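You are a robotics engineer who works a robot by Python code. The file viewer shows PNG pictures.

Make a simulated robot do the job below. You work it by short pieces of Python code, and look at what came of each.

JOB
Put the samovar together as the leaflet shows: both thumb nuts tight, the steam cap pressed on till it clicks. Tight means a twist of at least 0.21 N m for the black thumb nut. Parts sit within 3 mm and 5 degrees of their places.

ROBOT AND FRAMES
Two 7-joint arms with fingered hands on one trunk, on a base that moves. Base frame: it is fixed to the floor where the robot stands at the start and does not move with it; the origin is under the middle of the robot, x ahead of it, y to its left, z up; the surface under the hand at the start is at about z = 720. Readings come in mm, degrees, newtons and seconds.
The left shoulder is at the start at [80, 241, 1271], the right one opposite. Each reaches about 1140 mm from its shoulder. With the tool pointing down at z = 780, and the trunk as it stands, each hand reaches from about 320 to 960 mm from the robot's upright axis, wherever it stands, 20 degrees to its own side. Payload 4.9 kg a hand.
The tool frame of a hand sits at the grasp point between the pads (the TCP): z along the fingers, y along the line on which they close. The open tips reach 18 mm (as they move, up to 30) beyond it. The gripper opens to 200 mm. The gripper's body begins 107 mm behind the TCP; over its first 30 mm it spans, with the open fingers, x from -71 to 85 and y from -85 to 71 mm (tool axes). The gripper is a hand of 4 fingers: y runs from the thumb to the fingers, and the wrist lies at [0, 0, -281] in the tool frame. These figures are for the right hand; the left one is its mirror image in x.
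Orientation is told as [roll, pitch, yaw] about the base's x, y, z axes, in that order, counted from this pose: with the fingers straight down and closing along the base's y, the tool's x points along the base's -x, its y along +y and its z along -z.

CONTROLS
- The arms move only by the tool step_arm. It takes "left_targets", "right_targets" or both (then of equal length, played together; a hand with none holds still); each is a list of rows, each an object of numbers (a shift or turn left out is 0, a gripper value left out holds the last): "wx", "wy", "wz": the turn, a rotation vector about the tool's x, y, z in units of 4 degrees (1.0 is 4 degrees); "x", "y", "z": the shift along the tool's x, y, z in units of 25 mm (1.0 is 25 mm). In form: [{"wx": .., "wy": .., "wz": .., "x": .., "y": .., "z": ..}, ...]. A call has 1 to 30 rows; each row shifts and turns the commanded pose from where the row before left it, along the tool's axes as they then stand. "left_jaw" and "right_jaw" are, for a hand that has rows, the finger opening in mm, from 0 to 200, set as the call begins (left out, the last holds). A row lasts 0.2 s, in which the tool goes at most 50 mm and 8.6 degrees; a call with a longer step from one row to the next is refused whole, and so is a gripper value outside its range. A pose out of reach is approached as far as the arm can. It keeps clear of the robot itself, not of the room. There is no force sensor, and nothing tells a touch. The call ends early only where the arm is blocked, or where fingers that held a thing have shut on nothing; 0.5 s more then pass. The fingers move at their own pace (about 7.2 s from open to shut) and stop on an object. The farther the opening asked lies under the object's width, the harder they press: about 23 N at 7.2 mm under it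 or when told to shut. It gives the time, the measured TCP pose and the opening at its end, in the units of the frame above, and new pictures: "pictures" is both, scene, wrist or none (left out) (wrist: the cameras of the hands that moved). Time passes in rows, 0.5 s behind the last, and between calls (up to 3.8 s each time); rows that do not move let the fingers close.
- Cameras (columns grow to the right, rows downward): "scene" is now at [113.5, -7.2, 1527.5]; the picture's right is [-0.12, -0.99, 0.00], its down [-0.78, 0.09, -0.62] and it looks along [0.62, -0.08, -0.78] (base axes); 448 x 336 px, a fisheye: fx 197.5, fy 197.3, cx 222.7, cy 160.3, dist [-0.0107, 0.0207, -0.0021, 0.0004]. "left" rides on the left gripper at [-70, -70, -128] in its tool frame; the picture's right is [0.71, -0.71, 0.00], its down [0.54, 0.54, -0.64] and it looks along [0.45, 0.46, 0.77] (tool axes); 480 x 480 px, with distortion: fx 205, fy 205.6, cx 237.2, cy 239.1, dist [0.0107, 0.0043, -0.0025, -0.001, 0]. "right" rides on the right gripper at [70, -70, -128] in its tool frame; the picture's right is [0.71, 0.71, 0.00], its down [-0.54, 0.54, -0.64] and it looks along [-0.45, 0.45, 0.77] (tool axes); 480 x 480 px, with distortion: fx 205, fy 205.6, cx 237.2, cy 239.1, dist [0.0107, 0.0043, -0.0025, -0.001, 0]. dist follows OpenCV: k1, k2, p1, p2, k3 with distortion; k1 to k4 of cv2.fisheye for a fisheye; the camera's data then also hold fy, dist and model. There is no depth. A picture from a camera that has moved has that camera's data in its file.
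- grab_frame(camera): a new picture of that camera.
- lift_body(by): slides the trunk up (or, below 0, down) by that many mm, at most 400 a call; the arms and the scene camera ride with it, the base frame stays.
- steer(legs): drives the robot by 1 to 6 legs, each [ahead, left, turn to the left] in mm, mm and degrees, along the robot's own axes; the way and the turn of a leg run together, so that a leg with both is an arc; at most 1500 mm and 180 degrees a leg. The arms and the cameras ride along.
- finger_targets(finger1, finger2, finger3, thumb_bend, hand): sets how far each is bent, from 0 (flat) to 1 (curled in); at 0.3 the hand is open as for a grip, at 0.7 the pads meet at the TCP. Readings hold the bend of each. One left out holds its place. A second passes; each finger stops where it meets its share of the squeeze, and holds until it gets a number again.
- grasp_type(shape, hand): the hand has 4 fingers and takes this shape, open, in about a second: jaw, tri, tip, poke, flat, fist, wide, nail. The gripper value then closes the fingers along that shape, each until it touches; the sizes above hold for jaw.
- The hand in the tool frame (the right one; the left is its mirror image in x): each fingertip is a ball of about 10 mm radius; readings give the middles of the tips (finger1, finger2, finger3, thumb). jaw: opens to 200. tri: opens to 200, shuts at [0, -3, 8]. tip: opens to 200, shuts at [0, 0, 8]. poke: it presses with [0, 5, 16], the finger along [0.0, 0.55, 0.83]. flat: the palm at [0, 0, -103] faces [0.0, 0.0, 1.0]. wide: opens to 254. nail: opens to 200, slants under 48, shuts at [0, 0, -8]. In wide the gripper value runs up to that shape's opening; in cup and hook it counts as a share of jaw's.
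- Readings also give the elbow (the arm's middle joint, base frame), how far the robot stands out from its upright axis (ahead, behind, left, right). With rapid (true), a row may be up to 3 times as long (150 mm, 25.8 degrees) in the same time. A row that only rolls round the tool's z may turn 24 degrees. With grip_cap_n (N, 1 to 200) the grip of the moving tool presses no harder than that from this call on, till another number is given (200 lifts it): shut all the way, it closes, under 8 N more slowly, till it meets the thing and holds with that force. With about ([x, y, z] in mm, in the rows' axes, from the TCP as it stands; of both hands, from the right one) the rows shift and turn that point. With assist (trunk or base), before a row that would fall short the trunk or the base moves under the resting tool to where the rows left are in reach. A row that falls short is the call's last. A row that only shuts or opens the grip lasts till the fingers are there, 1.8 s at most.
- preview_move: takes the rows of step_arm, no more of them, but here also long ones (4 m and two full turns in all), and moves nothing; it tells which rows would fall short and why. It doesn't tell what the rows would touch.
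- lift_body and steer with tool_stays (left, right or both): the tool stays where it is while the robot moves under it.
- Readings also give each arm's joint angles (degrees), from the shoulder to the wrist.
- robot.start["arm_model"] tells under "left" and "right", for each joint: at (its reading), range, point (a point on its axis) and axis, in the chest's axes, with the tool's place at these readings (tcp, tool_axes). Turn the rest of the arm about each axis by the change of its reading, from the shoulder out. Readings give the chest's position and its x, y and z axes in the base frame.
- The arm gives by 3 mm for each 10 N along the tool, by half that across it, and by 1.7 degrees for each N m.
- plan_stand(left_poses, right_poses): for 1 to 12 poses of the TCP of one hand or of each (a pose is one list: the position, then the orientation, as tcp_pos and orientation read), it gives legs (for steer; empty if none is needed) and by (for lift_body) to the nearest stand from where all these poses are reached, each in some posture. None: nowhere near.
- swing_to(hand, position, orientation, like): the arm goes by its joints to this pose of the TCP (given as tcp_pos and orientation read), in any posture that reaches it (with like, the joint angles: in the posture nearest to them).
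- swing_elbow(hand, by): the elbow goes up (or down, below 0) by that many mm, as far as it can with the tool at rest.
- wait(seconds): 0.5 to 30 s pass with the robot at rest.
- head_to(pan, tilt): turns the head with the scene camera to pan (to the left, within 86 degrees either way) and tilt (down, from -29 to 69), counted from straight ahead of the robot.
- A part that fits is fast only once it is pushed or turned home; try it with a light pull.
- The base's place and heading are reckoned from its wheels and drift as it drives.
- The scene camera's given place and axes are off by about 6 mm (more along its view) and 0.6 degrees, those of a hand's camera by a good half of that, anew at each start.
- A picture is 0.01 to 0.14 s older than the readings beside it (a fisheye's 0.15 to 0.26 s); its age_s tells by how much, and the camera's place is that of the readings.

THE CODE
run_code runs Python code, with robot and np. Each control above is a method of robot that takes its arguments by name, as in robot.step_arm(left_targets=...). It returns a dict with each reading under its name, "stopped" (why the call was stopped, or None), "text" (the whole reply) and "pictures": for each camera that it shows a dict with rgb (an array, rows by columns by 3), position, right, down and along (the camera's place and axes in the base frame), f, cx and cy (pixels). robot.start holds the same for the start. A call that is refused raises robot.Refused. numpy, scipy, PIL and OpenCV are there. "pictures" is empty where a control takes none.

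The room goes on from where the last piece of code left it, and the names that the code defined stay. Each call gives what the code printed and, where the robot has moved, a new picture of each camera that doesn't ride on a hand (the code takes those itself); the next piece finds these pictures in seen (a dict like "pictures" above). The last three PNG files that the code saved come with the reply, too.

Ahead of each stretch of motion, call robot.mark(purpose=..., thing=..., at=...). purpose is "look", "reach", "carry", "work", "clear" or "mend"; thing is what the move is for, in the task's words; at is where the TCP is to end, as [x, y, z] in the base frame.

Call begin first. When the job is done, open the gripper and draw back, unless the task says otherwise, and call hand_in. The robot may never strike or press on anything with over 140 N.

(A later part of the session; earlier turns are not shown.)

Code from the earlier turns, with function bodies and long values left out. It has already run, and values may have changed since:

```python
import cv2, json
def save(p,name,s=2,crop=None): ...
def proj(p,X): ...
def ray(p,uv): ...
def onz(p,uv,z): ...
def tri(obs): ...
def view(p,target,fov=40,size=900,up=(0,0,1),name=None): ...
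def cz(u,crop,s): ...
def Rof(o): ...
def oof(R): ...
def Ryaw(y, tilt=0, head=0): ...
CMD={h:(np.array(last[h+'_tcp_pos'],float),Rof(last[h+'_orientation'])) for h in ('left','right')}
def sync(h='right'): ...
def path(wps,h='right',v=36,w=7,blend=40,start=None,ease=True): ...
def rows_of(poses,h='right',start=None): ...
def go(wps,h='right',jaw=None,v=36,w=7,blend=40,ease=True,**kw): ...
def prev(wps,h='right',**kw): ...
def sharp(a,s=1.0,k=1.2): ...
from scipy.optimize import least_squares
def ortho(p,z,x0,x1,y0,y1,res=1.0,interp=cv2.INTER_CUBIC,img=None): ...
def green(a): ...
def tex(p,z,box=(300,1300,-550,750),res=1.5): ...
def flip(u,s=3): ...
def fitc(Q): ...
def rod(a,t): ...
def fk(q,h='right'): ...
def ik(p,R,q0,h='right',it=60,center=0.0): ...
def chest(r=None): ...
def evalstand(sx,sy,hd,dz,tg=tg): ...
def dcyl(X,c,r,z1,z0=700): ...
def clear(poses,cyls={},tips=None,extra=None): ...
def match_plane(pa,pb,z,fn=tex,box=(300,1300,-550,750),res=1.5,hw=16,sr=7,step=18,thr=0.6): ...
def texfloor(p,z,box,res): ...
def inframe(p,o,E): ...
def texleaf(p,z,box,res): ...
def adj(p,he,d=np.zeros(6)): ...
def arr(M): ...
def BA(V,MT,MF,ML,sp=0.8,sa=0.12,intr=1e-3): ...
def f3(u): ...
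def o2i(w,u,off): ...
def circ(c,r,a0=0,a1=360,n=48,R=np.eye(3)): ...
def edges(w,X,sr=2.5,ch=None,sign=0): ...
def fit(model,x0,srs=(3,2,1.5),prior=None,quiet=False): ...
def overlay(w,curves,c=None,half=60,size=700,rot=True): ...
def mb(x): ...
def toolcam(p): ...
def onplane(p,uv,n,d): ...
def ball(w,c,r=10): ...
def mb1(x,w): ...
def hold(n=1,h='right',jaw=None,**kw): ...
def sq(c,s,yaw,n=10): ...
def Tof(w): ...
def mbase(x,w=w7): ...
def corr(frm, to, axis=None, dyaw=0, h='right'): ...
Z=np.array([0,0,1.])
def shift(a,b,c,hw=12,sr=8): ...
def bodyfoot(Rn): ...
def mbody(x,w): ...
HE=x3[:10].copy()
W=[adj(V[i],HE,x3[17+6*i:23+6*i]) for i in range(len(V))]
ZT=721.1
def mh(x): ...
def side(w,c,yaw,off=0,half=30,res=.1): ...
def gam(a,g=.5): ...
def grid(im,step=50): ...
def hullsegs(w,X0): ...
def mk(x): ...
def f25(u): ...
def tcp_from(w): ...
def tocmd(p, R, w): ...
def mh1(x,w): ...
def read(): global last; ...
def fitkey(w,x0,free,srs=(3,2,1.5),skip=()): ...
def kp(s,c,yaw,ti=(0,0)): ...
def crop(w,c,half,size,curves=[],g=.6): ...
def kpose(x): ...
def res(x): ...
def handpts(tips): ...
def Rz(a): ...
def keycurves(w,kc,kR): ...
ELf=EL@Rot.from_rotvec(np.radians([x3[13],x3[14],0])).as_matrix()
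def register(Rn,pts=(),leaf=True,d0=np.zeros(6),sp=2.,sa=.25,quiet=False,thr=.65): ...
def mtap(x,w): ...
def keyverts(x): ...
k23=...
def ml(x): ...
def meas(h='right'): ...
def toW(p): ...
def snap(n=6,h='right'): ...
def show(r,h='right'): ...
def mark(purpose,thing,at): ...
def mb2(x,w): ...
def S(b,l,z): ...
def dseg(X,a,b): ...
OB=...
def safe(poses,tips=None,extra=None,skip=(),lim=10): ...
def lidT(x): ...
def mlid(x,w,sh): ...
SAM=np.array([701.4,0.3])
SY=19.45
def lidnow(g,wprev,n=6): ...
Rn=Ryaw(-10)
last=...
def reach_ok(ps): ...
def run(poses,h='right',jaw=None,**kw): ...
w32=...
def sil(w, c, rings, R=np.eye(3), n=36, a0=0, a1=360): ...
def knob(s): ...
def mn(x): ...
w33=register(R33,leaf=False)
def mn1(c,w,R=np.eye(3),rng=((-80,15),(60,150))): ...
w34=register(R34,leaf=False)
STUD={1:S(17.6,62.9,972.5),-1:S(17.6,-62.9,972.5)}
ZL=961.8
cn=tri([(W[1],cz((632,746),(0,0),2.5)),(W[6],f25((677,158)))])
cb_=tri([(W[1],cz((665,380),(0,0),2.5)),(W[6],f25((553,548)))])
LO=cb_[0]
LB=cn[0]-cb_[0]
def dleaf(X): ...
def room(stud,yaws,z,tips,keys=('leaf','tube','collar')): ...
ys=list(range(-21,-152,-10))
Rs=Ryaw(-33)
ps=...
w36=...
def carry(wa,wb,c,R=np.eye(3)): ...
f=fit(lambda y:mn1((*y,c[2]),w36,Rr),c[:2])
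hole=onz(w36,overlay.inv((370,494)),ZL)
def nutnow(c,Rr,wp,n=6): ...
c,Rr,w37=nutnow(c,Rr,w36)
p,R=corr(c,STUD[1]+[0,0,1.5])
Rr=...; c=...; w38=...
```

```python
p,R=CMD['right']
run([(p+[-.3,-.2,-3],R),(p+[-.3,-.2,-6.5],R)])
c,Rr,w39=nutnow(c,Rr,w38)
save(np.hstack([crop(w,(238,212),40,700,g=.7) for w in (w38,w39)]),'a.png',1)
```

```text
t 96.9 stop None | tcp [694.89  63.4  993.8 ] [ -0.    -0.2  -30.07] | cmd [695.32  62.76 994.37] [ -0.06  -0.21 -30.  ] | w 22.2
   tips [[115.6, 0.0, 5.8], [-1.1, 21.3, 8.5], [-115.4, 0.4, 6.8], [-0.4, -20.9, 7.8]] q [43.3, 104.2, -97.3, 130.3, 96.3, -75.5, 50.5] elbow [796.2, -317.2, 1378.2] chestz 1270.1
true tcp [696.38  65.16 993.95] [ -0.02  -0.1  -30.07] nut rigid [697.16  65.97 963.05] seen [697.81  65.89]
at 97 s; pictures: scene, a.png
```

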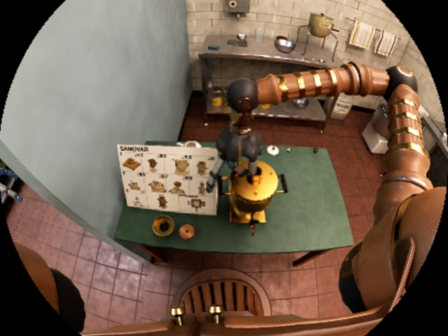

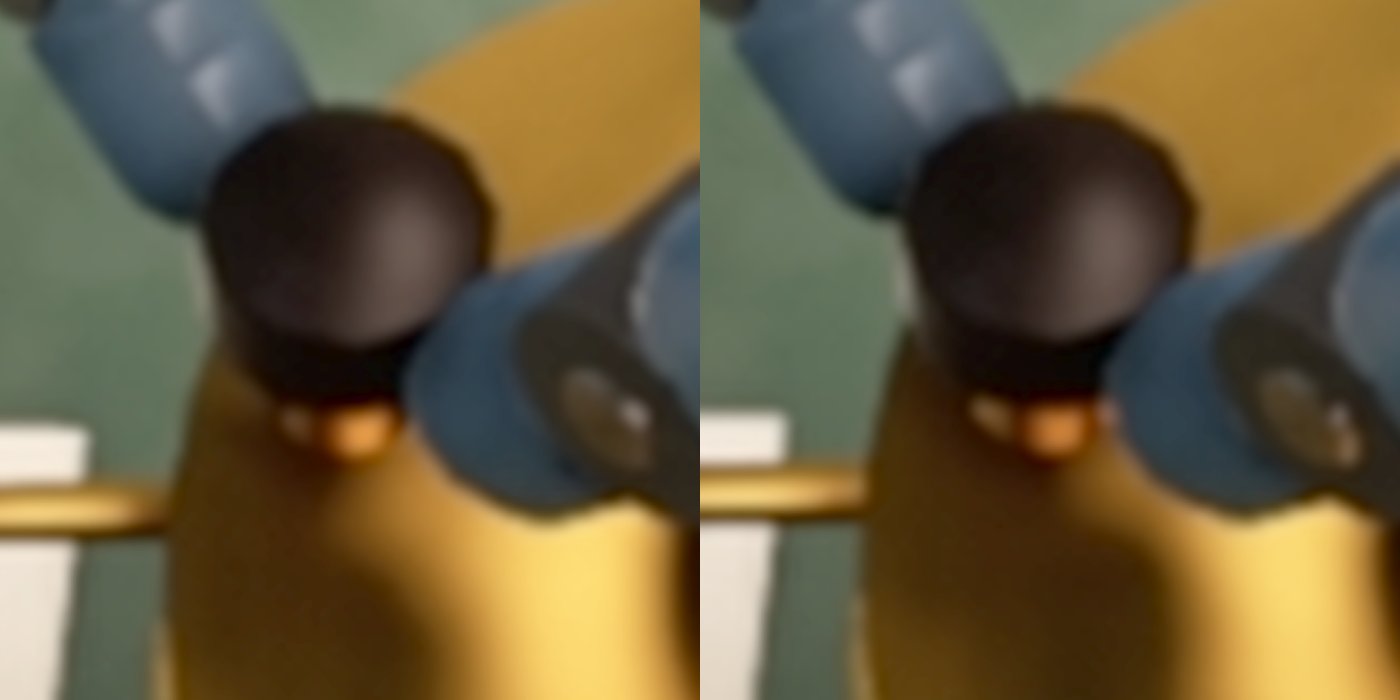

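```python
mark('work','thumb nut',(697,65,993))
def turnposes(deg,piv_off=(0,0),dz=0,w=16,start=None):
    p,R=start or CMD['right'];piv=p+[*piv_off,0];n=max(1,int(np.ceil(abs(deg)/w)))
    wt=np.r_[.5,np.ones(n-1),.5] if n>1 else np.ones(1);s=np.cumsum(wt)/wt.sum()
    return [(piv+Rz(deg*t)@(p-piv)+dz*t*Z,Rz(deg*t)@R) for t in s]
def roll(deg,dz=0,w=16,start=None):
    p,R=start or CMD['right'];n=max(1,int(np.ceil(abs(deg)/w)))
    wt=np.r_[.5,np.ones(n-1),.5] if n>1 else np.ones(1);s=np.cumsum(wt)/wt.sum()
    return [(p+dz*t*Z,R@Rz(-deg*t)) for t in s]
p,R=CMD['right'];st=(p+[.3,0,-1.5],R)
ps=[st]+roll(-78,start=st)
rows=rows_of(ps);print(rows[2])
_rows_of=rows_of
def rows_of(poses,h='right',start=None): return [{k:(0. if abs(v)<1e-7 else v) for k,v in r.items()} for r in _rows_of(poses,h,start)]
run(ps)
c,Rr,w40=nutnow(c,Rr,w39)
save(np.hstack([crop(w,(238,212),40,500,g=.6) for w in (w39,w40)]+[crop(w40,(240,200),200,500,g=.8)]),'a.png',1)
```

```text
{'x': 0.0, 'y': 0.0, 'z': 0.0, 'wx': 2.704926882280491e-19, 'wy': 8.753445923554442e-19, 'wz': 3.9}
t 98.7 stop None | tcp [695.    64.09 993.2 ] [   0.1    -0.4  -108.17] | cmd [695.62  62.76 992.87] [   0.19   -0.1  -108.  ] | w 22.6
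   tips [[115.6, 0.0, 5.8], [-0.4, 20.1, 7.8], [-115.4, 0.4, 6.8], [-0.4, -20.9, 7.8]] q [42.6, 107.9, -99.8, 130.2, 97.9, -71.4, 128.0] elbow [792.2, -310.0, 1404.1] chestz 1270.8
true tcp [696.03  64.98 992.62] [   0.35   -0.28 -107.95] nut rigid [697.14  64.23 961.73] seen [697.53  63.5 ]
at 99 s; pictures: scene, a.png
```

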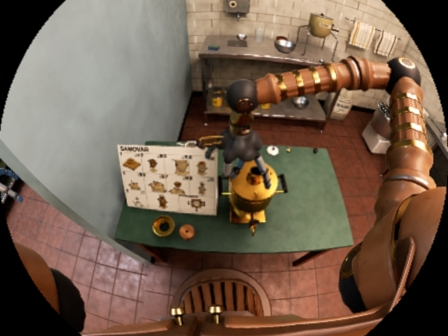

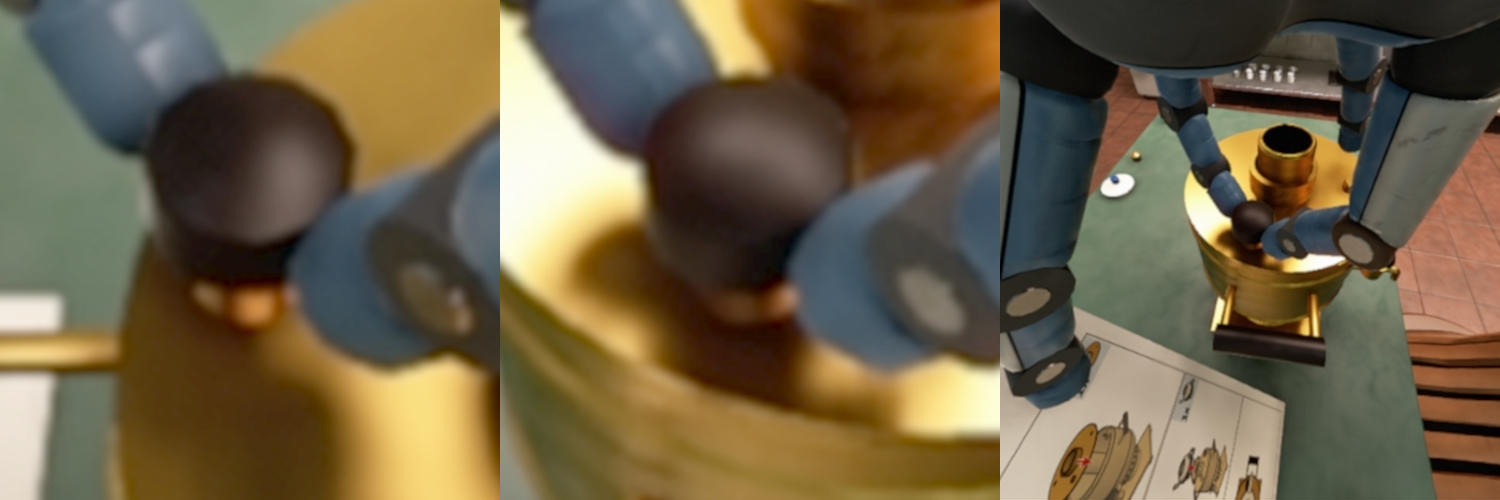

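```python
def lat(): t=np.array(last['right_fingertips']);return (t[1,0]-t[3,0])/2
def back(deg,jaw=35): run([CMD['right']]+roll(deg,w=22),jaw=jaw)
def fwd(deg,dz=0,w=16,**kw):
    p,R=CMD['right'];run([CMD['right']]+roll(-deg,w=w),jaw=15,**kw)
log=[]
for k in range(2):
    back(76); a=adj(snap(4),HE)
    fwd(76); b=adj(snap(4),HE); log.append((a,b)); print('lateral',lat())
    if abs(lat())>1.2: break
save(np.vstack([np.hstack([crop(w,(238,216),40,500,g=.6) for w in ab]) for ab in log]),'a.png',1)
```

```text
t 101.2 stop None | tcp [696.99  63.37 990.1 ] [ -0.4    0.1  -31.57] | cmd [695.62  62.76 992.87] [ -0.05  -0.21 -32.  ] | w 34.6
   tips [[145.8, 0.4, -12.5], [-0.2, 27.3, 8.9], [-145.9, 0.2, -12.5], [0.8, -27.2, 7.4]] q [43.2, 103.8, -97.6, 129.9, 96.3, -75.5, 51.6] elbow [796.0, -320.1, 1371.4] chestz 1270.5
t 103.7 stop None | tcp [695.68  62.29 990.8 ] [  -0.2    -0.1  -108.27] | cmd [695.62  62.76 992.87] [   0.19   -0.1  -108.  ] | w 23.0
   tips [[115.8, 0.5, 6.3], [0.3, 20.8, 7.4], [-116.1, -0.7, 5.7], [-0.2, -20.2, 8.1]] q [42.9, 107.5, -99.9, 130.2, 97.6, -71.2, 127.9] elbow [788.7, -314.7, 1400.4] chestz 1270.8
lateral 0.25
t 106.1 stop None | tcp [695.7   64.09 992.3 ] [ -0.2    0.   -31.67] | cmd [695.62  62.76 992.87] [ -0.05  -0.21 -32.  ] | w 35.8
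   tips [[146.6, 0.7, -13.1], [-0.4, 27.4, 7.6], [-146.6, 0.6, -12.4], [-0.3, -26.8, 7.4]] q [43.3, 104.0, -97.5, 130.2, 96.1, -75.4, 51.9] elbow [798.4, -315.8, 1374.9] chestz 1270.4
t 108.6 stop None | tcp [695.2   63.59 991.9 ] [   0.     -0.4  -108.17] | cmd [695.62  62.76 992.87] [   0.19   -0.1  -108.  ] | w 23.6
   tips [[116.0, 0.4, 6.0], [0.8, 22.3, 8.1], [-123.4, -0.7, 4.2], [-0.1, -20.5, 8.1]] q [42.6, 107.6, -99.8, 130.2, 97.7, -71.5, 128.1] elbow [793.6, -310.9, 1400.8] chestz 1270.7
lateral 0.45
at 109 s; pictures: scene, a.png
```

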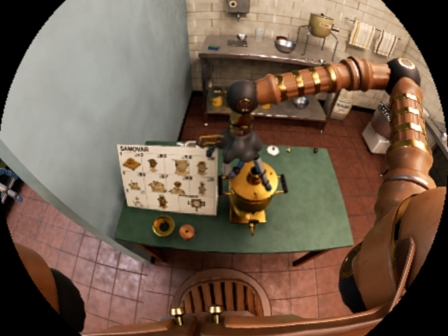

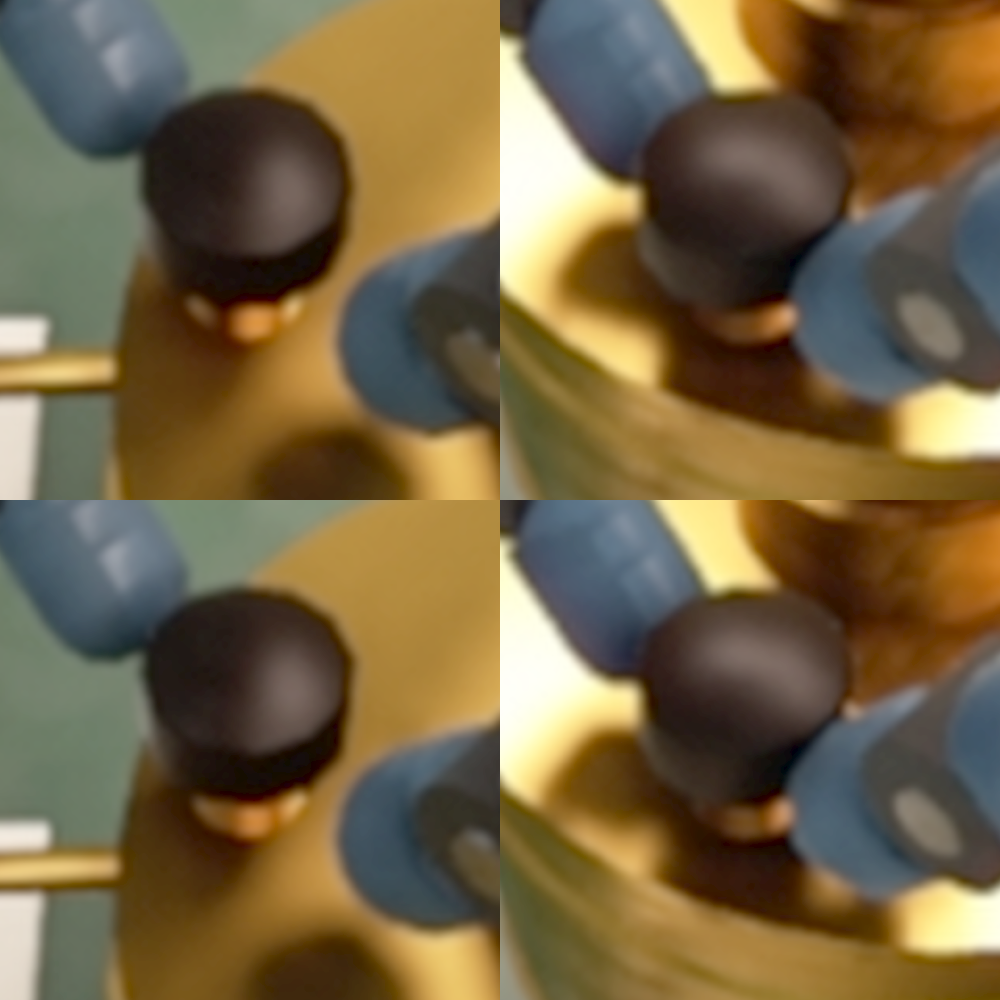

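```python
def facets(w,c0,nn=(12,),zb=None,rng=((-75,5),(62,100),(105,255))):
    # phase of the knob's polygon in the world, from the edge of its top ring
    zb=c0[2] if zb is None else zb
    f=fit(lambda y:mn1((*y,zb),w),c0[:2],srs=(4,3,2,1.5),quiet=True);c=np.array([*f,zb+28.7])
    d=c-w['position'];h=np.degrees(np.arctan2(d[1],d[0]));A=[];Rr_=[];G=[]
    wl=dict(w,rgb=255*(w['rgb']/255.)**.5)
    for g,(a,b) in enumerate(rng):
        X=circ(c,13.0,h+a,h+b,int((b-a)/2));e,n,ok=edges(wl,X,2.0,None)
        P_=onz(w,e,c[2])-c;A+=list(np.arctan2(P_[ok,1],P_[ok,0]));Rr_+=list(np.hypot(P_[ok,0],P_[ok,1]));G+=[g]*ok.sum()
    A,Rr_,G=map(np.array,(A,Rr_,G));out=[]
    for n in nn:
        M=np.c_[np.cos(n*A),np.sin(n*A)]
        for g in range(len(rng)): M=np.c_[M,(G==g),(G==g)*np.cos(A),(G==g)*np.sin(A)]
        s=least_squares(lambda x:M@x-Rr_,np.linalg.lstsq(M,Rr_,rcond=None)[0],loss='cauchy',f_scale=.15)
        out.append((n,round(np.hypot(*s.x[:2]),3),round(np.degrees(np.arctan2(s.x[1],s.x[0]))/n%(360/n),1)))
    return [tuple(map(float,o)) for o in out]
print('table',facets(w33,(672.8,-287,ZT),(8,10,11,12,13,14,16)),facets(w32,(672.8,-287,ZT)),facets(w34,(672,-285.7,ZT)))
cN=(697.3,65.5,963)
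for n,w in [('39',w39),('40',w40),('a1',log[0][0]),('b1',log[0][1]),('a2',log[1][0]),('b2',log[1][1])]: print(n,facets(w,cN))
def samchk(n=6):
    Rn_=snap(n);w=register(Rn_,quiet=True);print('true tcp',tcp_from(w)[0],oof(tcp_from(w)[1]));return w
w41=samchk()
def samcurves(): return [circ((*SAM,ZL),83.1,n=60),circ((*SAM,1007.6),18.7,n=24),keyverts(k23)]+sq((*SAM,739),149.6,SY,12)
save(np.hstack([crop(w,(215,215),110,700,samcurves(),g=.8) for w in (w40,w41)]),'a.png',1)
```

```text
table [(8.0, 0.12, 12.1), (10.0, 0.115, 16.2), (11.0, 0.111, 15.5), (12.0, 0.099, 11.6), (13.0, 0.089, 12.5), (14.0, 0.056, 19.9), (16.0, 0.058, 14.1)] [(12.0, 0.198, 7.7)] [(12.0, 0.209, 10.1)]
39 [(12.0, 0.167, 20.2)]
40 [(12.0, 0.374, 0.6)]
a1 [(12.0, 0.092, 1.6)]
b1 [(12.0, 0.109, 20.6)]
a2 [(12.0, 0.134, 18.1)]
b2 [(12.0, 0.215, 1.0)]
true tcp [696.39  65.22 990.63] [   0.25   -0.26 -108.07]
at 109 s; pictures: a.png
```

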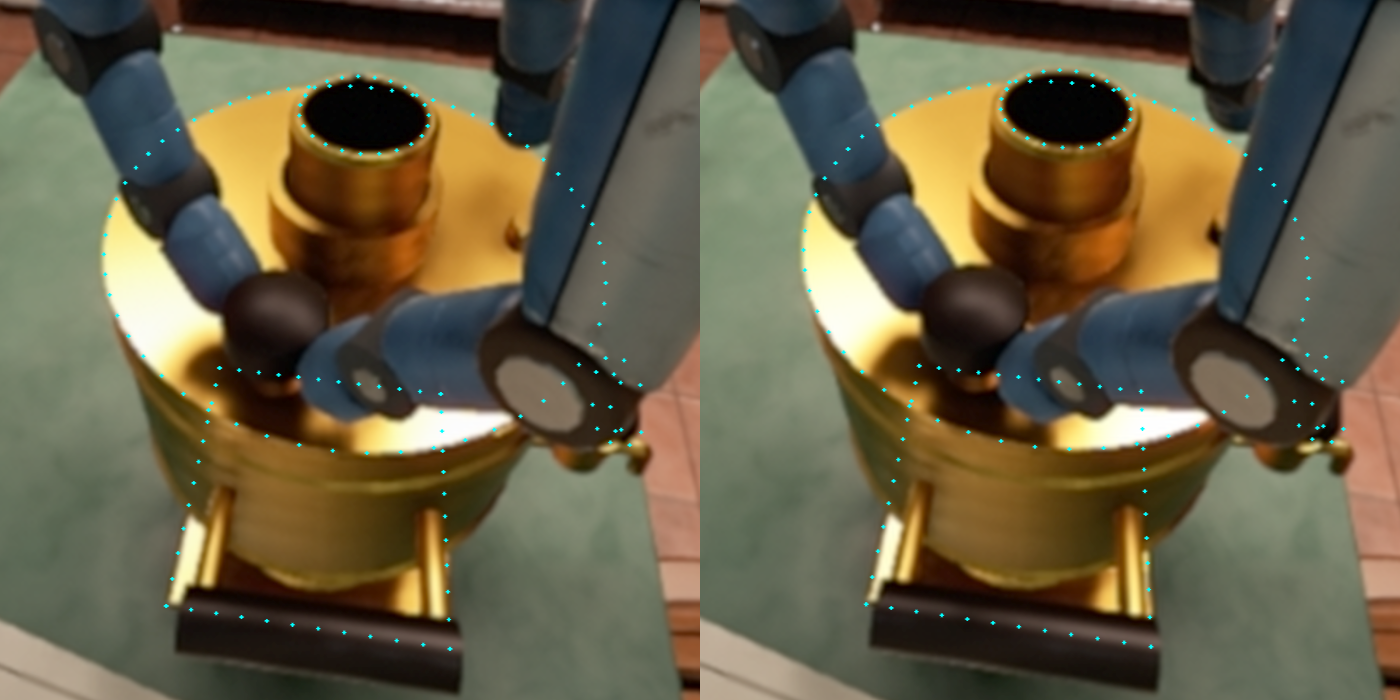

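```python
def back(deg,jaw=35,dp=(0,0,0)):
    p,R=CMD['right'];st=(p+dp,R)
    run([CMD['right']]+([st] if np.any(dp) else [])+roll(deg,w=22,start=st),jaw=jaw)
def fwd(deg,w=16,nh=3,**kw): run([CMD['right']]*nh+roll(-deg,w=w),jaw=15,**kw)
back(76,dp=(.3,0,2)); a=samchk(); print(facets(a,cN))
fwd(76); b=samchk(); print(facets(b,cN),'lateral',lat()); log.append((a,b))
save(np.hstack([crop(w,(238,216),40,500,g=.6) for w in (a,b)]+[crop(b,(215,215),110,500,samcurves(),g=.8)]),'a.png',1)
```

```text
t 111.3 stop None | tcp [696.49  62.68 991.6 ] [ -0.5   -0.2  -32.07] | cmd [695.92  62.76 994.87] [ -0.05  -0.21 -32.  ] | w 34.5
   tips [[145.5, -0.3, -12.9], [-0.2, 27.0, 7.8], [-145.8, 0.1, -13.4], [0.0, -27.1, 8.7]] q [43.3, 103.9, -97.3, 130.0, 96.3, -75.8, 52.2] elbow [796.8, -320.3, 1372.8] chestz 1270.1
true tcp [697.18  64.02 992.37] [ -0.35  -0.08 -32.06]
[(12.0, 0.074, 1.7)]
t 114.3 stop None | tcp [695.6   64.29 993.  ] [  -0.2    -0.3  -108.37] | cmd [695.92  62.76 994.87] [   0.19   -0.1  -108.  ] | w 21.8
   tips [[114.7, -0.3, 5.8], [-0.4, 20.8, 8.4], [-116.4, -0.4, 5.8], [0.1, -20.9, 8.4]] q [42.6, 107.6, -99.6, 129.9, 98.1, -71.6, 128.0] elbow [790.7, -312.2, 1396.5] chestz 1270.2
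true tcp [697.43  65.88 992.15] [   0.01   -0.24 -108.33]
[(12.0, 0.147, 27.6)] lateral -0.25
at 114 s; pictures: scene, a.png
```

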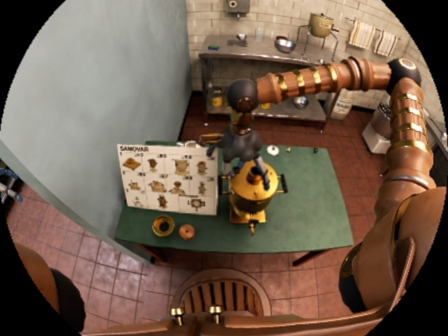

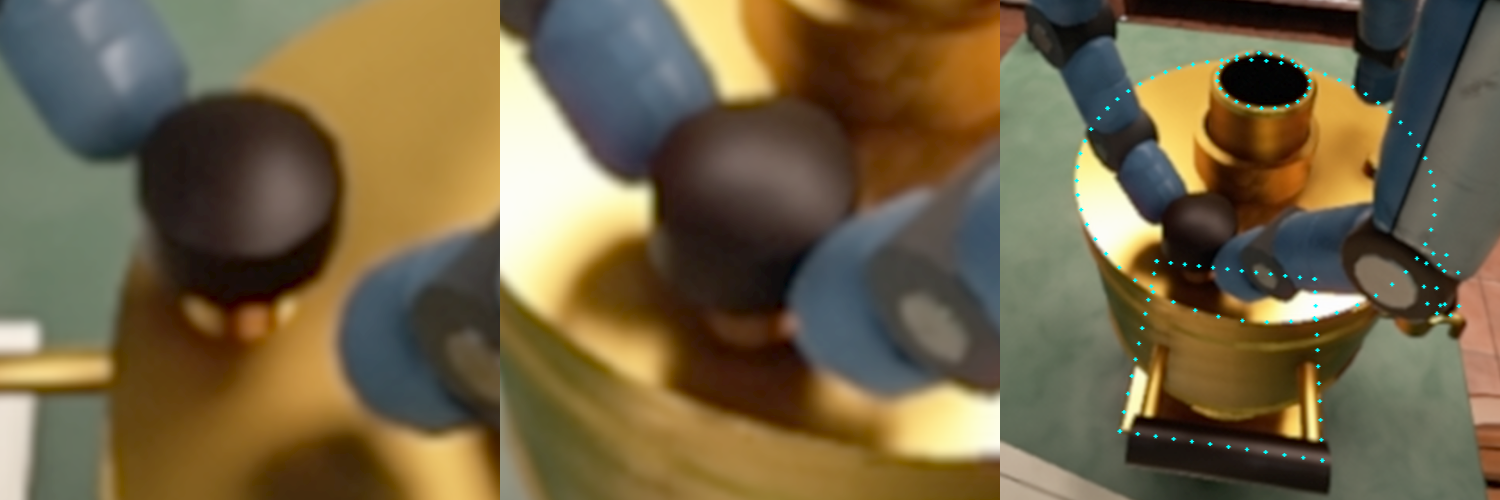

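```python
def topview(w,c0,res=.1,half=18):
    f=fit(lambda y:mn1((*y,c0[2]),w),c0[:2],srs=(4,3,2,1.5),quiet=True)
    g=np.log(w['rgb'].astype(np.float32).mean(2)+6)
    G=ortho(w,c0[2]+28.7,f[0]-half,f[0]+half-1e-6,f[1]-half,f[1]+half-1e-6,res,cv2.INTER_LANCZOS4,img=g)[0][:360,:360]
    G=cv2.GaussianBlur(G,(0,0),3);E=np.hypot(*np.gradient(G));return np.clip(np.sqrt(E/0.06)*255,0,255).astype(np.uint8)
b=samchk(20)
ws=[(w33,(672.8,-287,ZT)),(w39,cN),(w40,cN),(log[0][0],cN),(log[0][1],cN),(log[1][0],cN),(w41,cN),(a,cN),(b,cN)]
ims=[topview(*x) for x in ws]
save(np.vstack([np.hstack(ims[i:i+3]) for i in (0,3,6)]),'a.png',1.1);print(facets(b,cN))
```

```text
true tcp [697.4   65.87 992.1 ] [   0.01   -0.23 -108.34]
[(12.0, 0.129, 20.0)]
at 114 s; pictures: a.png
```

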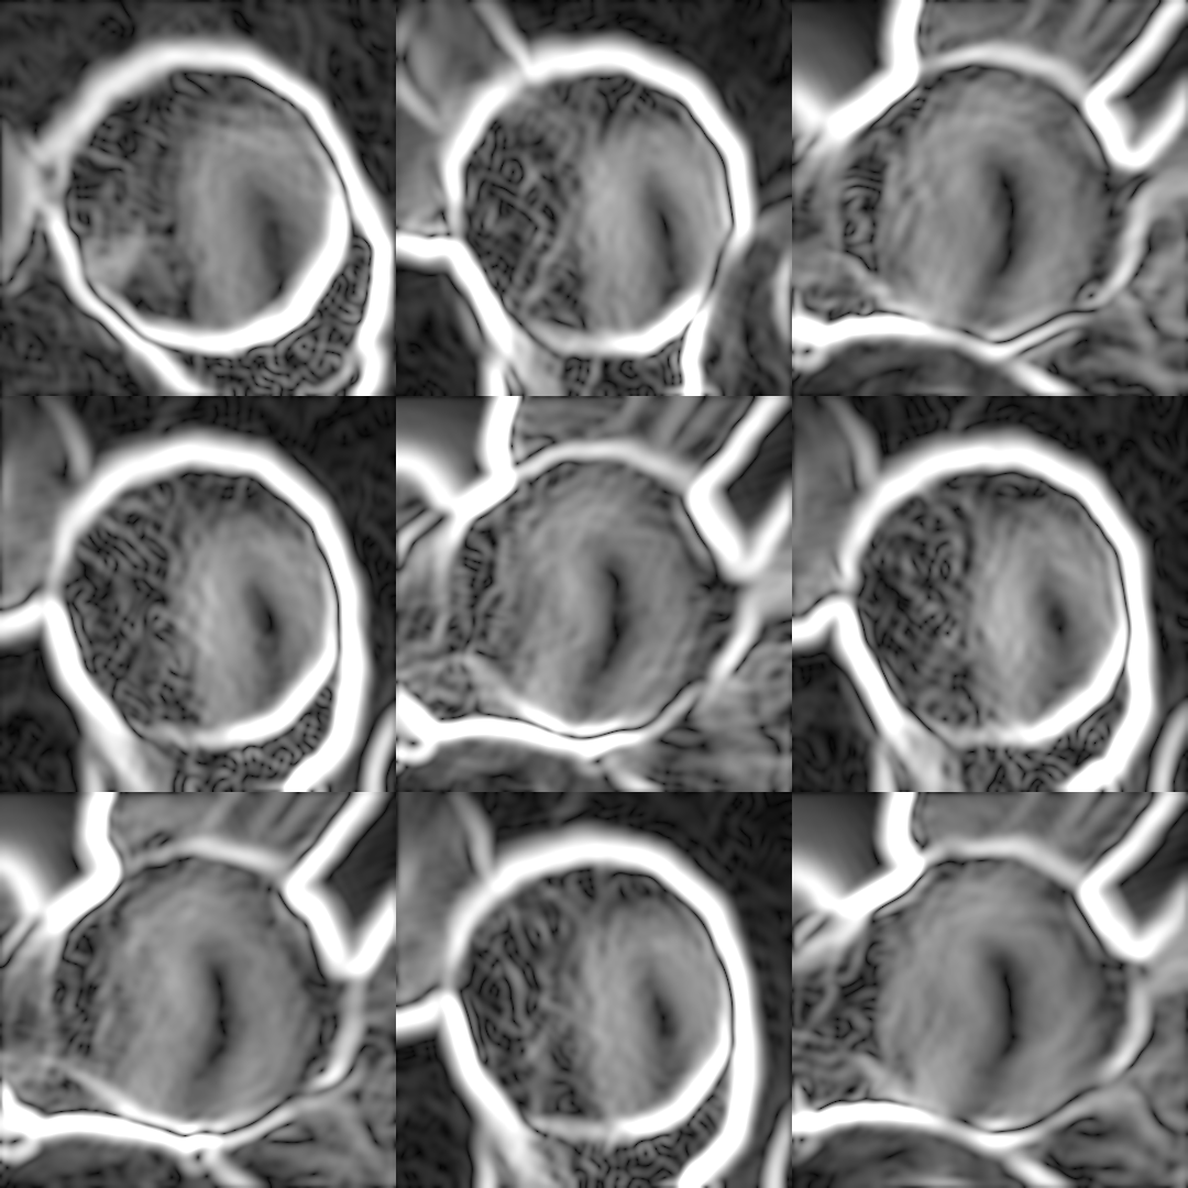

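```python
def lidfit(w,arcs=((25,65),(95,115),(-95,-45))): return fit(lambda y:[(w,circ((*y,ZL-.3),83.1,a_,b_,14),(1,-1,0),-1) for a_,b_ in arcs],SAM,quiet=True)
def nutxy(w): return fit(lambda y:mn1((*y,963),w),cN[:2],srs=(4,3,2,1.5),quiet=True)
back(76); a=samchk(20); print(facets(a,cN))
for n,w in [('39',w39),('a1',log[0][0]),('a2',log[1][0]),('a3',log[2][0]),('a4',a)]:
    if 'd' not in w: w=register(adj(w,-HE),quiet=True)
    print(n,nutxy(w),lidfit(w))
fwd(76); b=samchk(20); print(facets(b,cN),'lateral',lat()); log.append((a,b))
save(np.hstack([crop(w,(238,216),40,500,g=.6) for w in (a,b)]+[crop(b,(215,215),110,500,samcurves(),g=.8)]),'a.png',1)
```

```text
t 116.7 stop None | tcp [697.87  61.46 993.4 ] [ -0.4    0.1  -31.57] | cmd [695.92  62.76 994.87] [ -0.05  -0.21 -32.  ] | w 35.6
   tips [[146.2, -0.1, -13.5], [-0.1, 26.8, 7.3], [-145.3, 0.5, -13.2], [-0.3, -27.1, 8.0]] q [43.5, 104.0, -97.2, 130.0, 96.6, -75.7, 51.4] elbow [795.4, -318.8, 1377.0] chestz 1270.2
true tcp [697.79  63.59 993.13] [ -0.4    0.11 -31.61]
[(12.0, 0.191, 18.2)]
39 [697.76  65.88] [702.44  -0.2 ]
a1 [697.52  65.6 ] [702.21  -0.09]
a2 [698.28  65.89] [702.54   0.11]
a3 [698.18  65.84] [702.57   0.07]
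a4 [698.08  66.05] [702.57   0.17]
t 119.6 stop None | tcp [696.2   63.88 991.5 ] [  -0.1    -0.4  -108.17] | cmd [695.92  62.76 994.87] [   0.19   -0.1  -108.  ] | w 25.2
   tips [[116.1, -0.2, 5.9], [0.2, 21.0, 6.8], [-115.0, 0.2, 6.3], [0.0, -20.3, 6.0]] q [42.6, 107.6, -99.7, 130.1, 98.0, -71.8, 128.0] elbow [790.9, -312.9, 1396.9] chestz 1270.9
true tcp [696.55  64.83 991.83] [   0.22   -0.43 -108.14]
[(12.0, 0.308, 0.3)] lateral 0.1
at 120 s; pictures: scene, a.png
```

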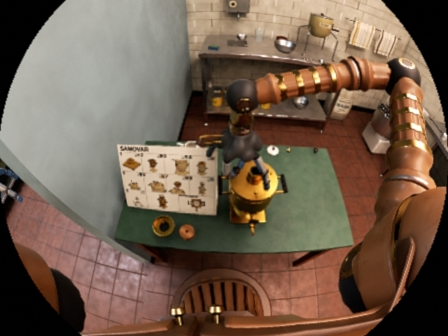

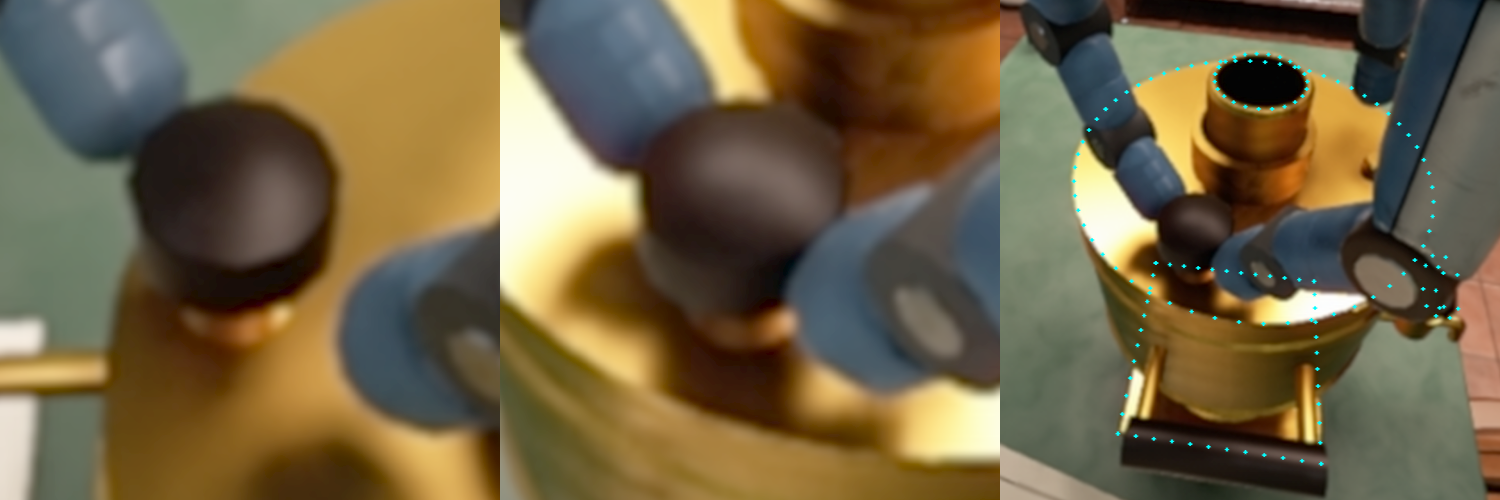

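```python
back(76,dp=(-.3,.8,0)); a=samchk(20); print(facets(a,cN),nutxy(a),lidfit(a))
aa=[register(adj(l[0],-HE),quiet=True) if 'd' not in l[0] else l[0] for l in log]+[a]
save(np.hstack([grid(gam(side(w,(697.5,65.7,980),13,0,30,.2),.6),25) for w in aa]),'a.png',1)
bb=[w40]+[register(adj(l[1],-HE),quiet=True) if 'd' not in l[1] else l[1] for l in log]
save(np.hstack([grid(gam(side(w,(697.5,65.7,980),-63,0,30,.2),.6),25) for w in bb]),'b.png',1)
```

```text
t 122.3 stop None | tcp [696.59  63.38 993.3 ] [ -0.4   -0.1  -31.97] | cmd [695.62  63.56 994.87] [ -0.05  -0.21 -32.  ] | w 34.1
   tips [[146.0, 0.1, -13.6], [0.0, 26.9, 7.9], [-145.6, -0.7, -13.4], [-0.4, -27.2, 8.6]] q [43.1, 103.8, -97.2, 129.9, 96.4, -76.0, 52.3] elbow [798.0, -318.2, 1371.8] chestz 1271.3
true tcp [696.82  65.2  993.32] [ -0.27  -0.13 -32.02]
[(12.0, 0.171, 0.1)] [697.81  65.66] [702.57  -0.16]
at 122 s; pictures: scene, a.png, b.png
```

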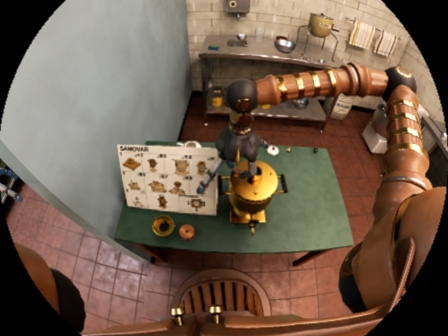

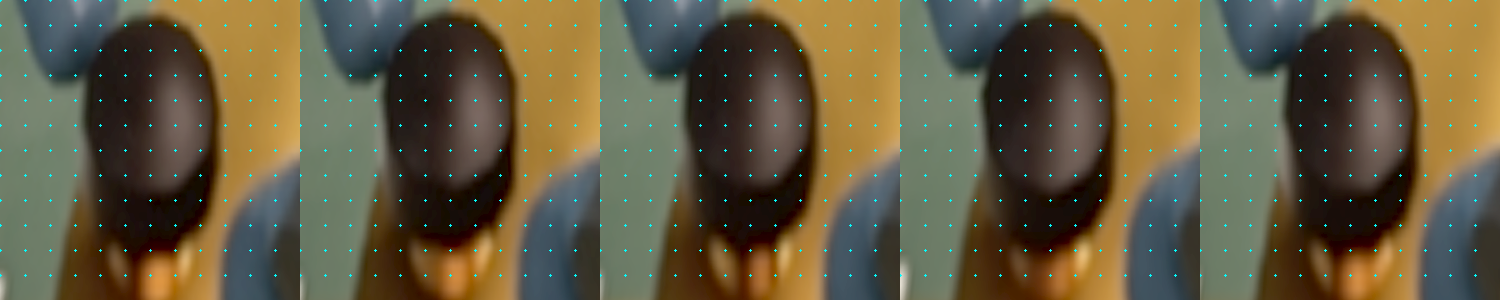

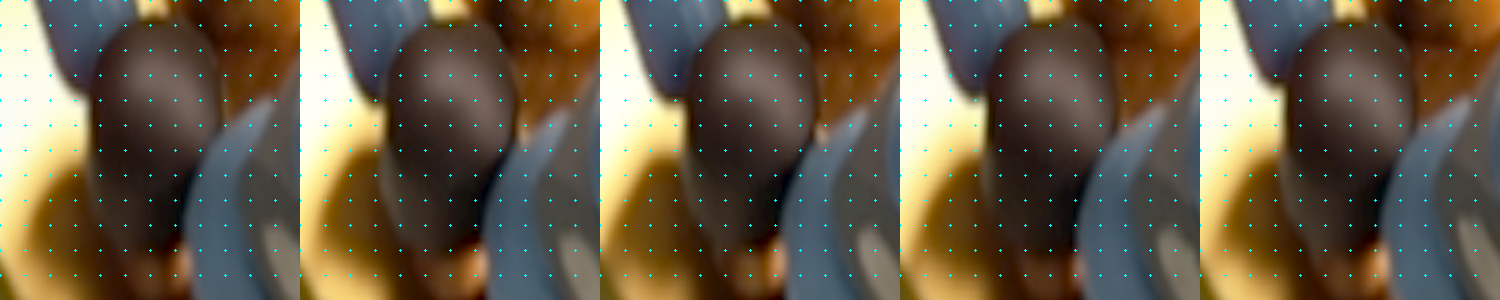

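```python
p,R=CMD['right'];st=(p-3*Z,R)
run([(p,R)]*2+[st]+roll(-76,start=st),jaw=15)
b=samchk(16);print(facets(b,cN),nutxy(b));log.append((a,b))
p,R=CMD['right'];run([(p+3.5*Z,R),(p+7*Z,R)])
b2=samchk(16);print(nutxy(b2))
save(np.hstack([grid(gam(side(w,(697.5,65.7,980),-63,0,40,.2),.6),25) for w in (bb[-1],b,b2)]),'a.png',1)
```

```text
t 125.2 stop None | tcp [695.2   63.79 991.9 ] [   0.     -0.4  -107.77] | cmd [695.62  63.56 991.87] [   0.19   -0.1  -108.  ] | w 23.7
   tips [[115.2, 0.3, 6.4], [1.1, 21.5, 8.3], [-116.4, 0.3, 6.9], [-0.5, -20.3, 8.7]] q [42.5, 107.3, -99.6, 130.0, 97.7, -72.0, 127.7] elbow [789.8, -312.2, 1397.3] chestz 1271.3
true tcp [696.58  65.98 991.15] [   0.33   -0.37 -107.65]
[(12.0, 0.059, 5.5)] [697.09  66.19]
t 126.0 stop None | tcp [695.08  62.49 994.9 ] [  -0.1    -0.5  -108.07] | cmd [695.62  63.56 998.87] [   0.19   -0.1  -108.  ] | w 23.1
   tips [[115.2, 0.3, 6.4], [0.0, 22.3, 8.7], [-116.4, 0.3, 6.9], [-0.5, -20.3, 8.7]] q [42.8, 107.4, -99.1, 130.0, 98.3, -72.3, 127.7] elbow [789.9, -312.1, 1398.9] chestz 1270.7
true tcp [697.42  64.62 994.22] [   0.09   -0.62 -108.  ]
[698.48  62.89]
at 126 s; pictures: scene, a.png
```

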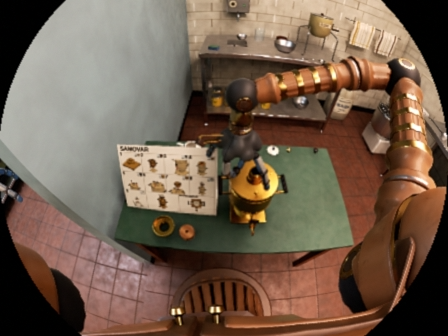

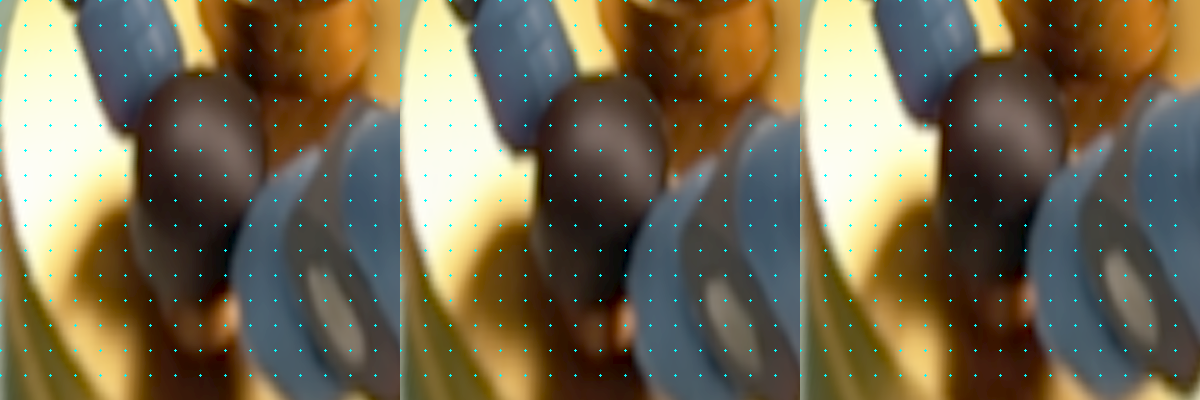

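```python
p,R=CMD['right'];run([(p-2.5*Z,R),(p-4.5*Z,R)])
b3=samchk(12)
back(76); a=samchk(20); print(facets(a,cN),nutxy(a),lidfit(a));aa.append(a)
save(np.hstack([crop(w,(215,215),110,500,samcurves(),g=.8) for w in (b,b2,b3)]),'a.png',1)
save(np.hstack([grid(gam(side(w,(697.5,65.7,975),13,0,36,.2),.6),25) for w in aa[2:]]),'b.png',1)
```

```text
t 126.8 stop None | tcp [695.1   64.09 992.4 ] [  -0.1    -0.4  -108.07] | cmd [695.62  63.56 994.37] [   0.19   -0.1  -108.  ] | w 23.1
   tips [[115.2, 0.3, 6.4], [-0.7, 21.0, 7.8], [-116.4, 0.3, 6.9], [-0.5, -20.3, 8.7]] q [42.5, 107.1, -99.4, 129.8, 97.9, -72.2, 127.8] elbow [795.1, -310.7, 1396.1] chestz 1271.8
true tcp [697.    66.59 992.12] [   0.13   -0.48 -107.99]
t 129.3 stop None | tcp [694.9  64.3 992.3] [ -0.4   -0.2  -31.97] | cmd [695.62  63.56 994.37] [ -0.05  -0.21 -32.  ] | w 36.4
   tips [[146.0, -0.5, -13.3], [-0.5, 26.9, 7.9], [-146.4, 0.0, -12.9], [0.1, -27.3, 8.1]] q [43.0, 103.6, -97.2, 130.0, 96.1, -76.1, 52.5] elbow [796.0, -317.4, 1371.4] chestz 1271.4
true tcp [696.08  66.11 992.68] [ -0.24  -0.13 -32.02]
[(12.0, 0.233, 15.9)] [697.6   65.66] [702.51   0.01]
at 129 s; pictures: scene, a.png, b.png
```

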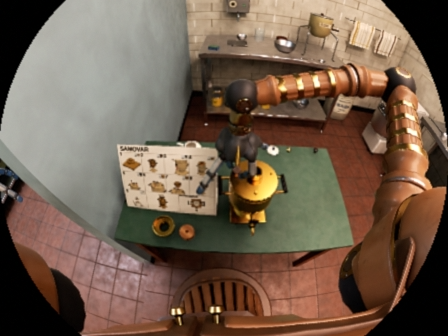

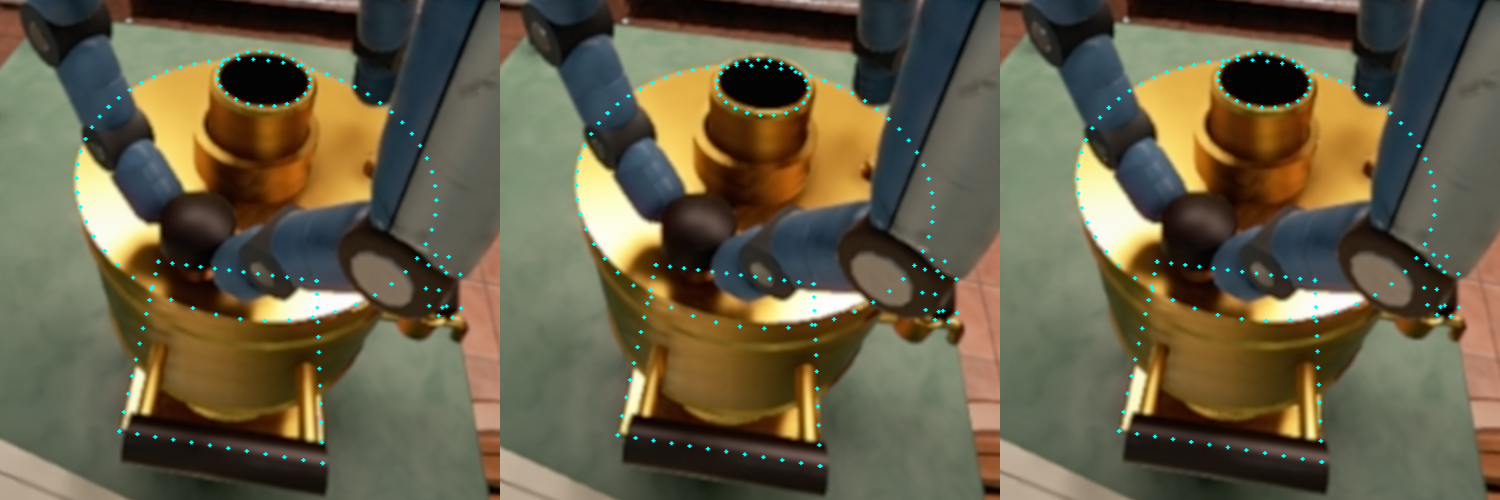

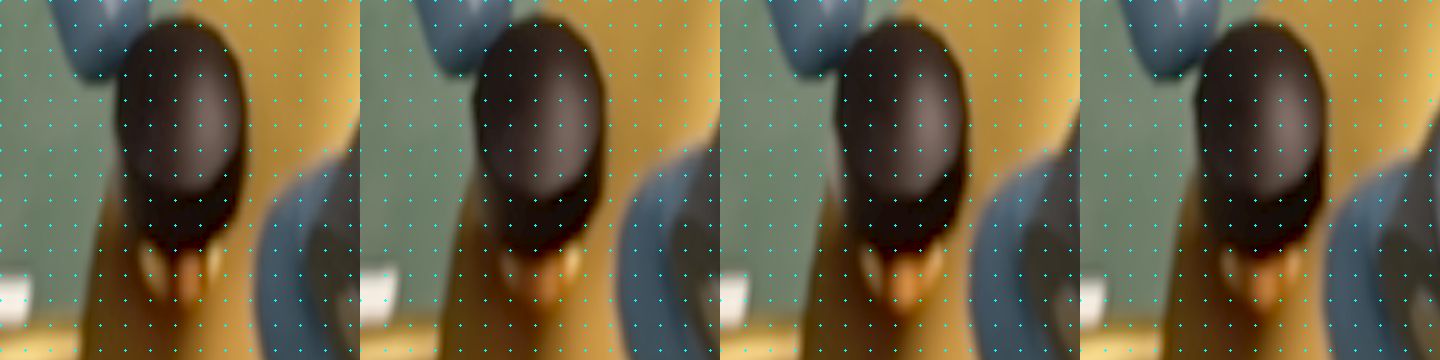

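```python
import io,contextlib
def quiet(f,*a,**k):
    with contextlib.redirect_stdout(io.StringIO()): return f(*a,**k)
ph=facets(a,cN)[0][2]
for k in range(4):
    quiet(fwd,76,nh=2);b=quiet(samchk,6);yb=oof(tcp_from(b)[1])[2];tl=last['right_fingertips'];wd=last['right_gripper_width'];yr=oof(meas()[1])[2]
    quiet(back,76);a=quiet(samchk,20);aa.append(a);bb.append(b)
    f=facets(a,cN)[0];l=lidfit(a);n=nutxy(a);dev=(f[2]-ph+75+15)%30-15;ph=f[2]
    print(k,'yaw',round(yb,2),round(yr,2),tl[1],tl[3],wd,'| phase',f,'dev',round(dev,1),'nut-lid',n-l,'lid',l,'tcp',tcp_from(a)[0])
    if abs(dev)>5 or np.linalg.norm(l-[702.5,0])>1: break
save(np.hstack([grid(gam(side(w,(697.5,65.7,975),13,0,36,.2),.6),25) for w in aa[-4:]]),'b.png',1)
```

```text
0 yaw -108.19 -108.37 [-0.1, 20.7, 7.1] [0.3, -19.9, 7.1] 28.2 | phase (12.0, 0.122, 0.0) dev -0.9 nut-lid [-5.3  65.88] lid [702.83  -0.31] tcp [696.35  65.11 993.11]
1 yaw -108.12 -108.27 [0.3, 20.6, 8.0] [0.0, -20.8, 8.0] 22.2 | phase (12.0, 0.186, 16.7) dev 1.7 nut-lid [-5.25 65.54] lid [702.62  -0.03] tcp [697.28  65.45 993.13]
2 yaw -108.07 -108.17 [0.2, 20.7, 7.3] [0.1, -21.2, 6.6] 27.8 | phase (12.0, 0.172, 2.7) dev 1.0 nut-lid [-5.47 65.57] lid [702.53  -0.06] tcp [697.37  65.07 992.8 ]
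3 yaw -108.0 -108.07 [0.5, 20.8, 7.6] [0.0, -20.9, 7.7] 23.6 | phase (12.0, 0.191, 16.3) dev -1.4 nut-lid [-5.48 65.62] lid [702.57  -0.02] tcp [697.01  65.04 992.17]
at 150 s; pictures: scene, b.png
```

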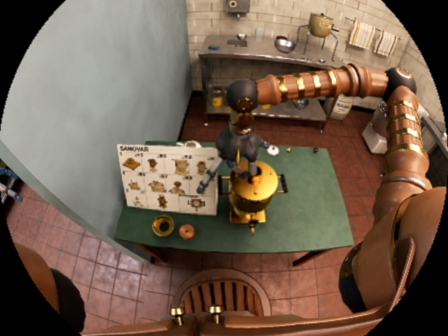

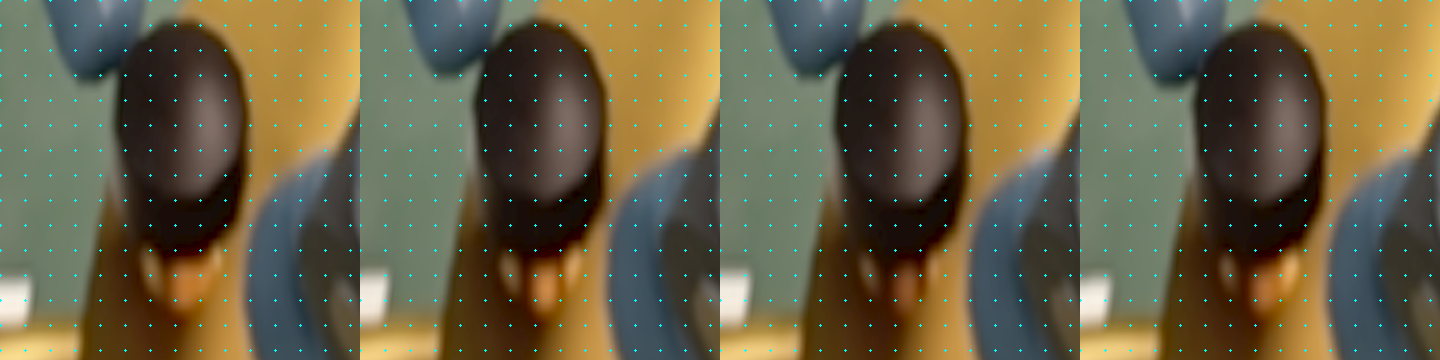

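```python
def strokes(n):
    global ph,a,b
    for k in range(n):
        quiet(fwd,76,nh=2);b=quiet(samchk,6);yb=oof(tcp_from(b)[1])[2];tl=last['right_fingertips'];wd=last['right_gripper_width'];yr=oof(meas()[1])[2]
        quiet(back,76);a=quiet(samchk,20);aa.append(a);bb.append(b)
        f=facets(a,cN)[0];l=lidfit(a);n=nutxy(a);dev=(f[2]-ph+75+15)%30-15;ph=f[2]
        print(k,'yaw',round(yb,2),round(yr,2),tl[1],tl[3],wd,'| phase',f,'dev',round(dev,1),'nut-lid',n-l,'lid',l,'tcp',tcp_from(a)[0])
        if abs(dev)>5 or np.linalg.norm(l-[702.5,0])>1: break
    save(np.hstack([grid(gam(side(w,(697.5,65.7,975),13,0,36,.2),.6),25) for w in aa[-3:]]+[crop(b,(215,215),110,360,samcurves(),g=.8)]),'b.png',1)
strokes(4)
```

```text
0 yaw -107.95 -107.97 [0.0, 20.7, 8.3] [0.0, -21.8, 8.0] 23.3 | phase (12.0, 0.121, 2.5) dev 1.2 nut-lid [-5.88 65.6 ] lid [702.7   -0.11] tcp [697.31  64.96 992.77]
1 yaw -108.02 -108.07 [-0.4, 19.7, 8.4] [0.1, -21.6, 8.2] 23.6 | phase (12.0, 0.165, 16.7) dev -0.8 nut-lid [-5.94 65.39] lid [702.59  -0.12] tcp [697.09  65.23 992.78]
2 yaw -108.22 -108.37 [0.1, 21.5, 7.7] [-0.2, -21.2, 7.9] 23.7 | phase (12.0, 0.088, 2.4) dev 0.7 nut-lid [-6.17 65.47] lid [702.61  -0.06] tcp [696.96  65.1  993.5 ]
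3 yaw -108.05 -108.17 [0.5, 20.9, 7.1] [-0.3, -20.8, 7.3] 25.0 | phase (12.0, 0.154, 15.2) dev -2.2 nut-lid [-6.4  65.22] lid [702.59  -0.04] tcp [697.5   65.32 993.19]
at 170 s; pictures: scene, b.png
```

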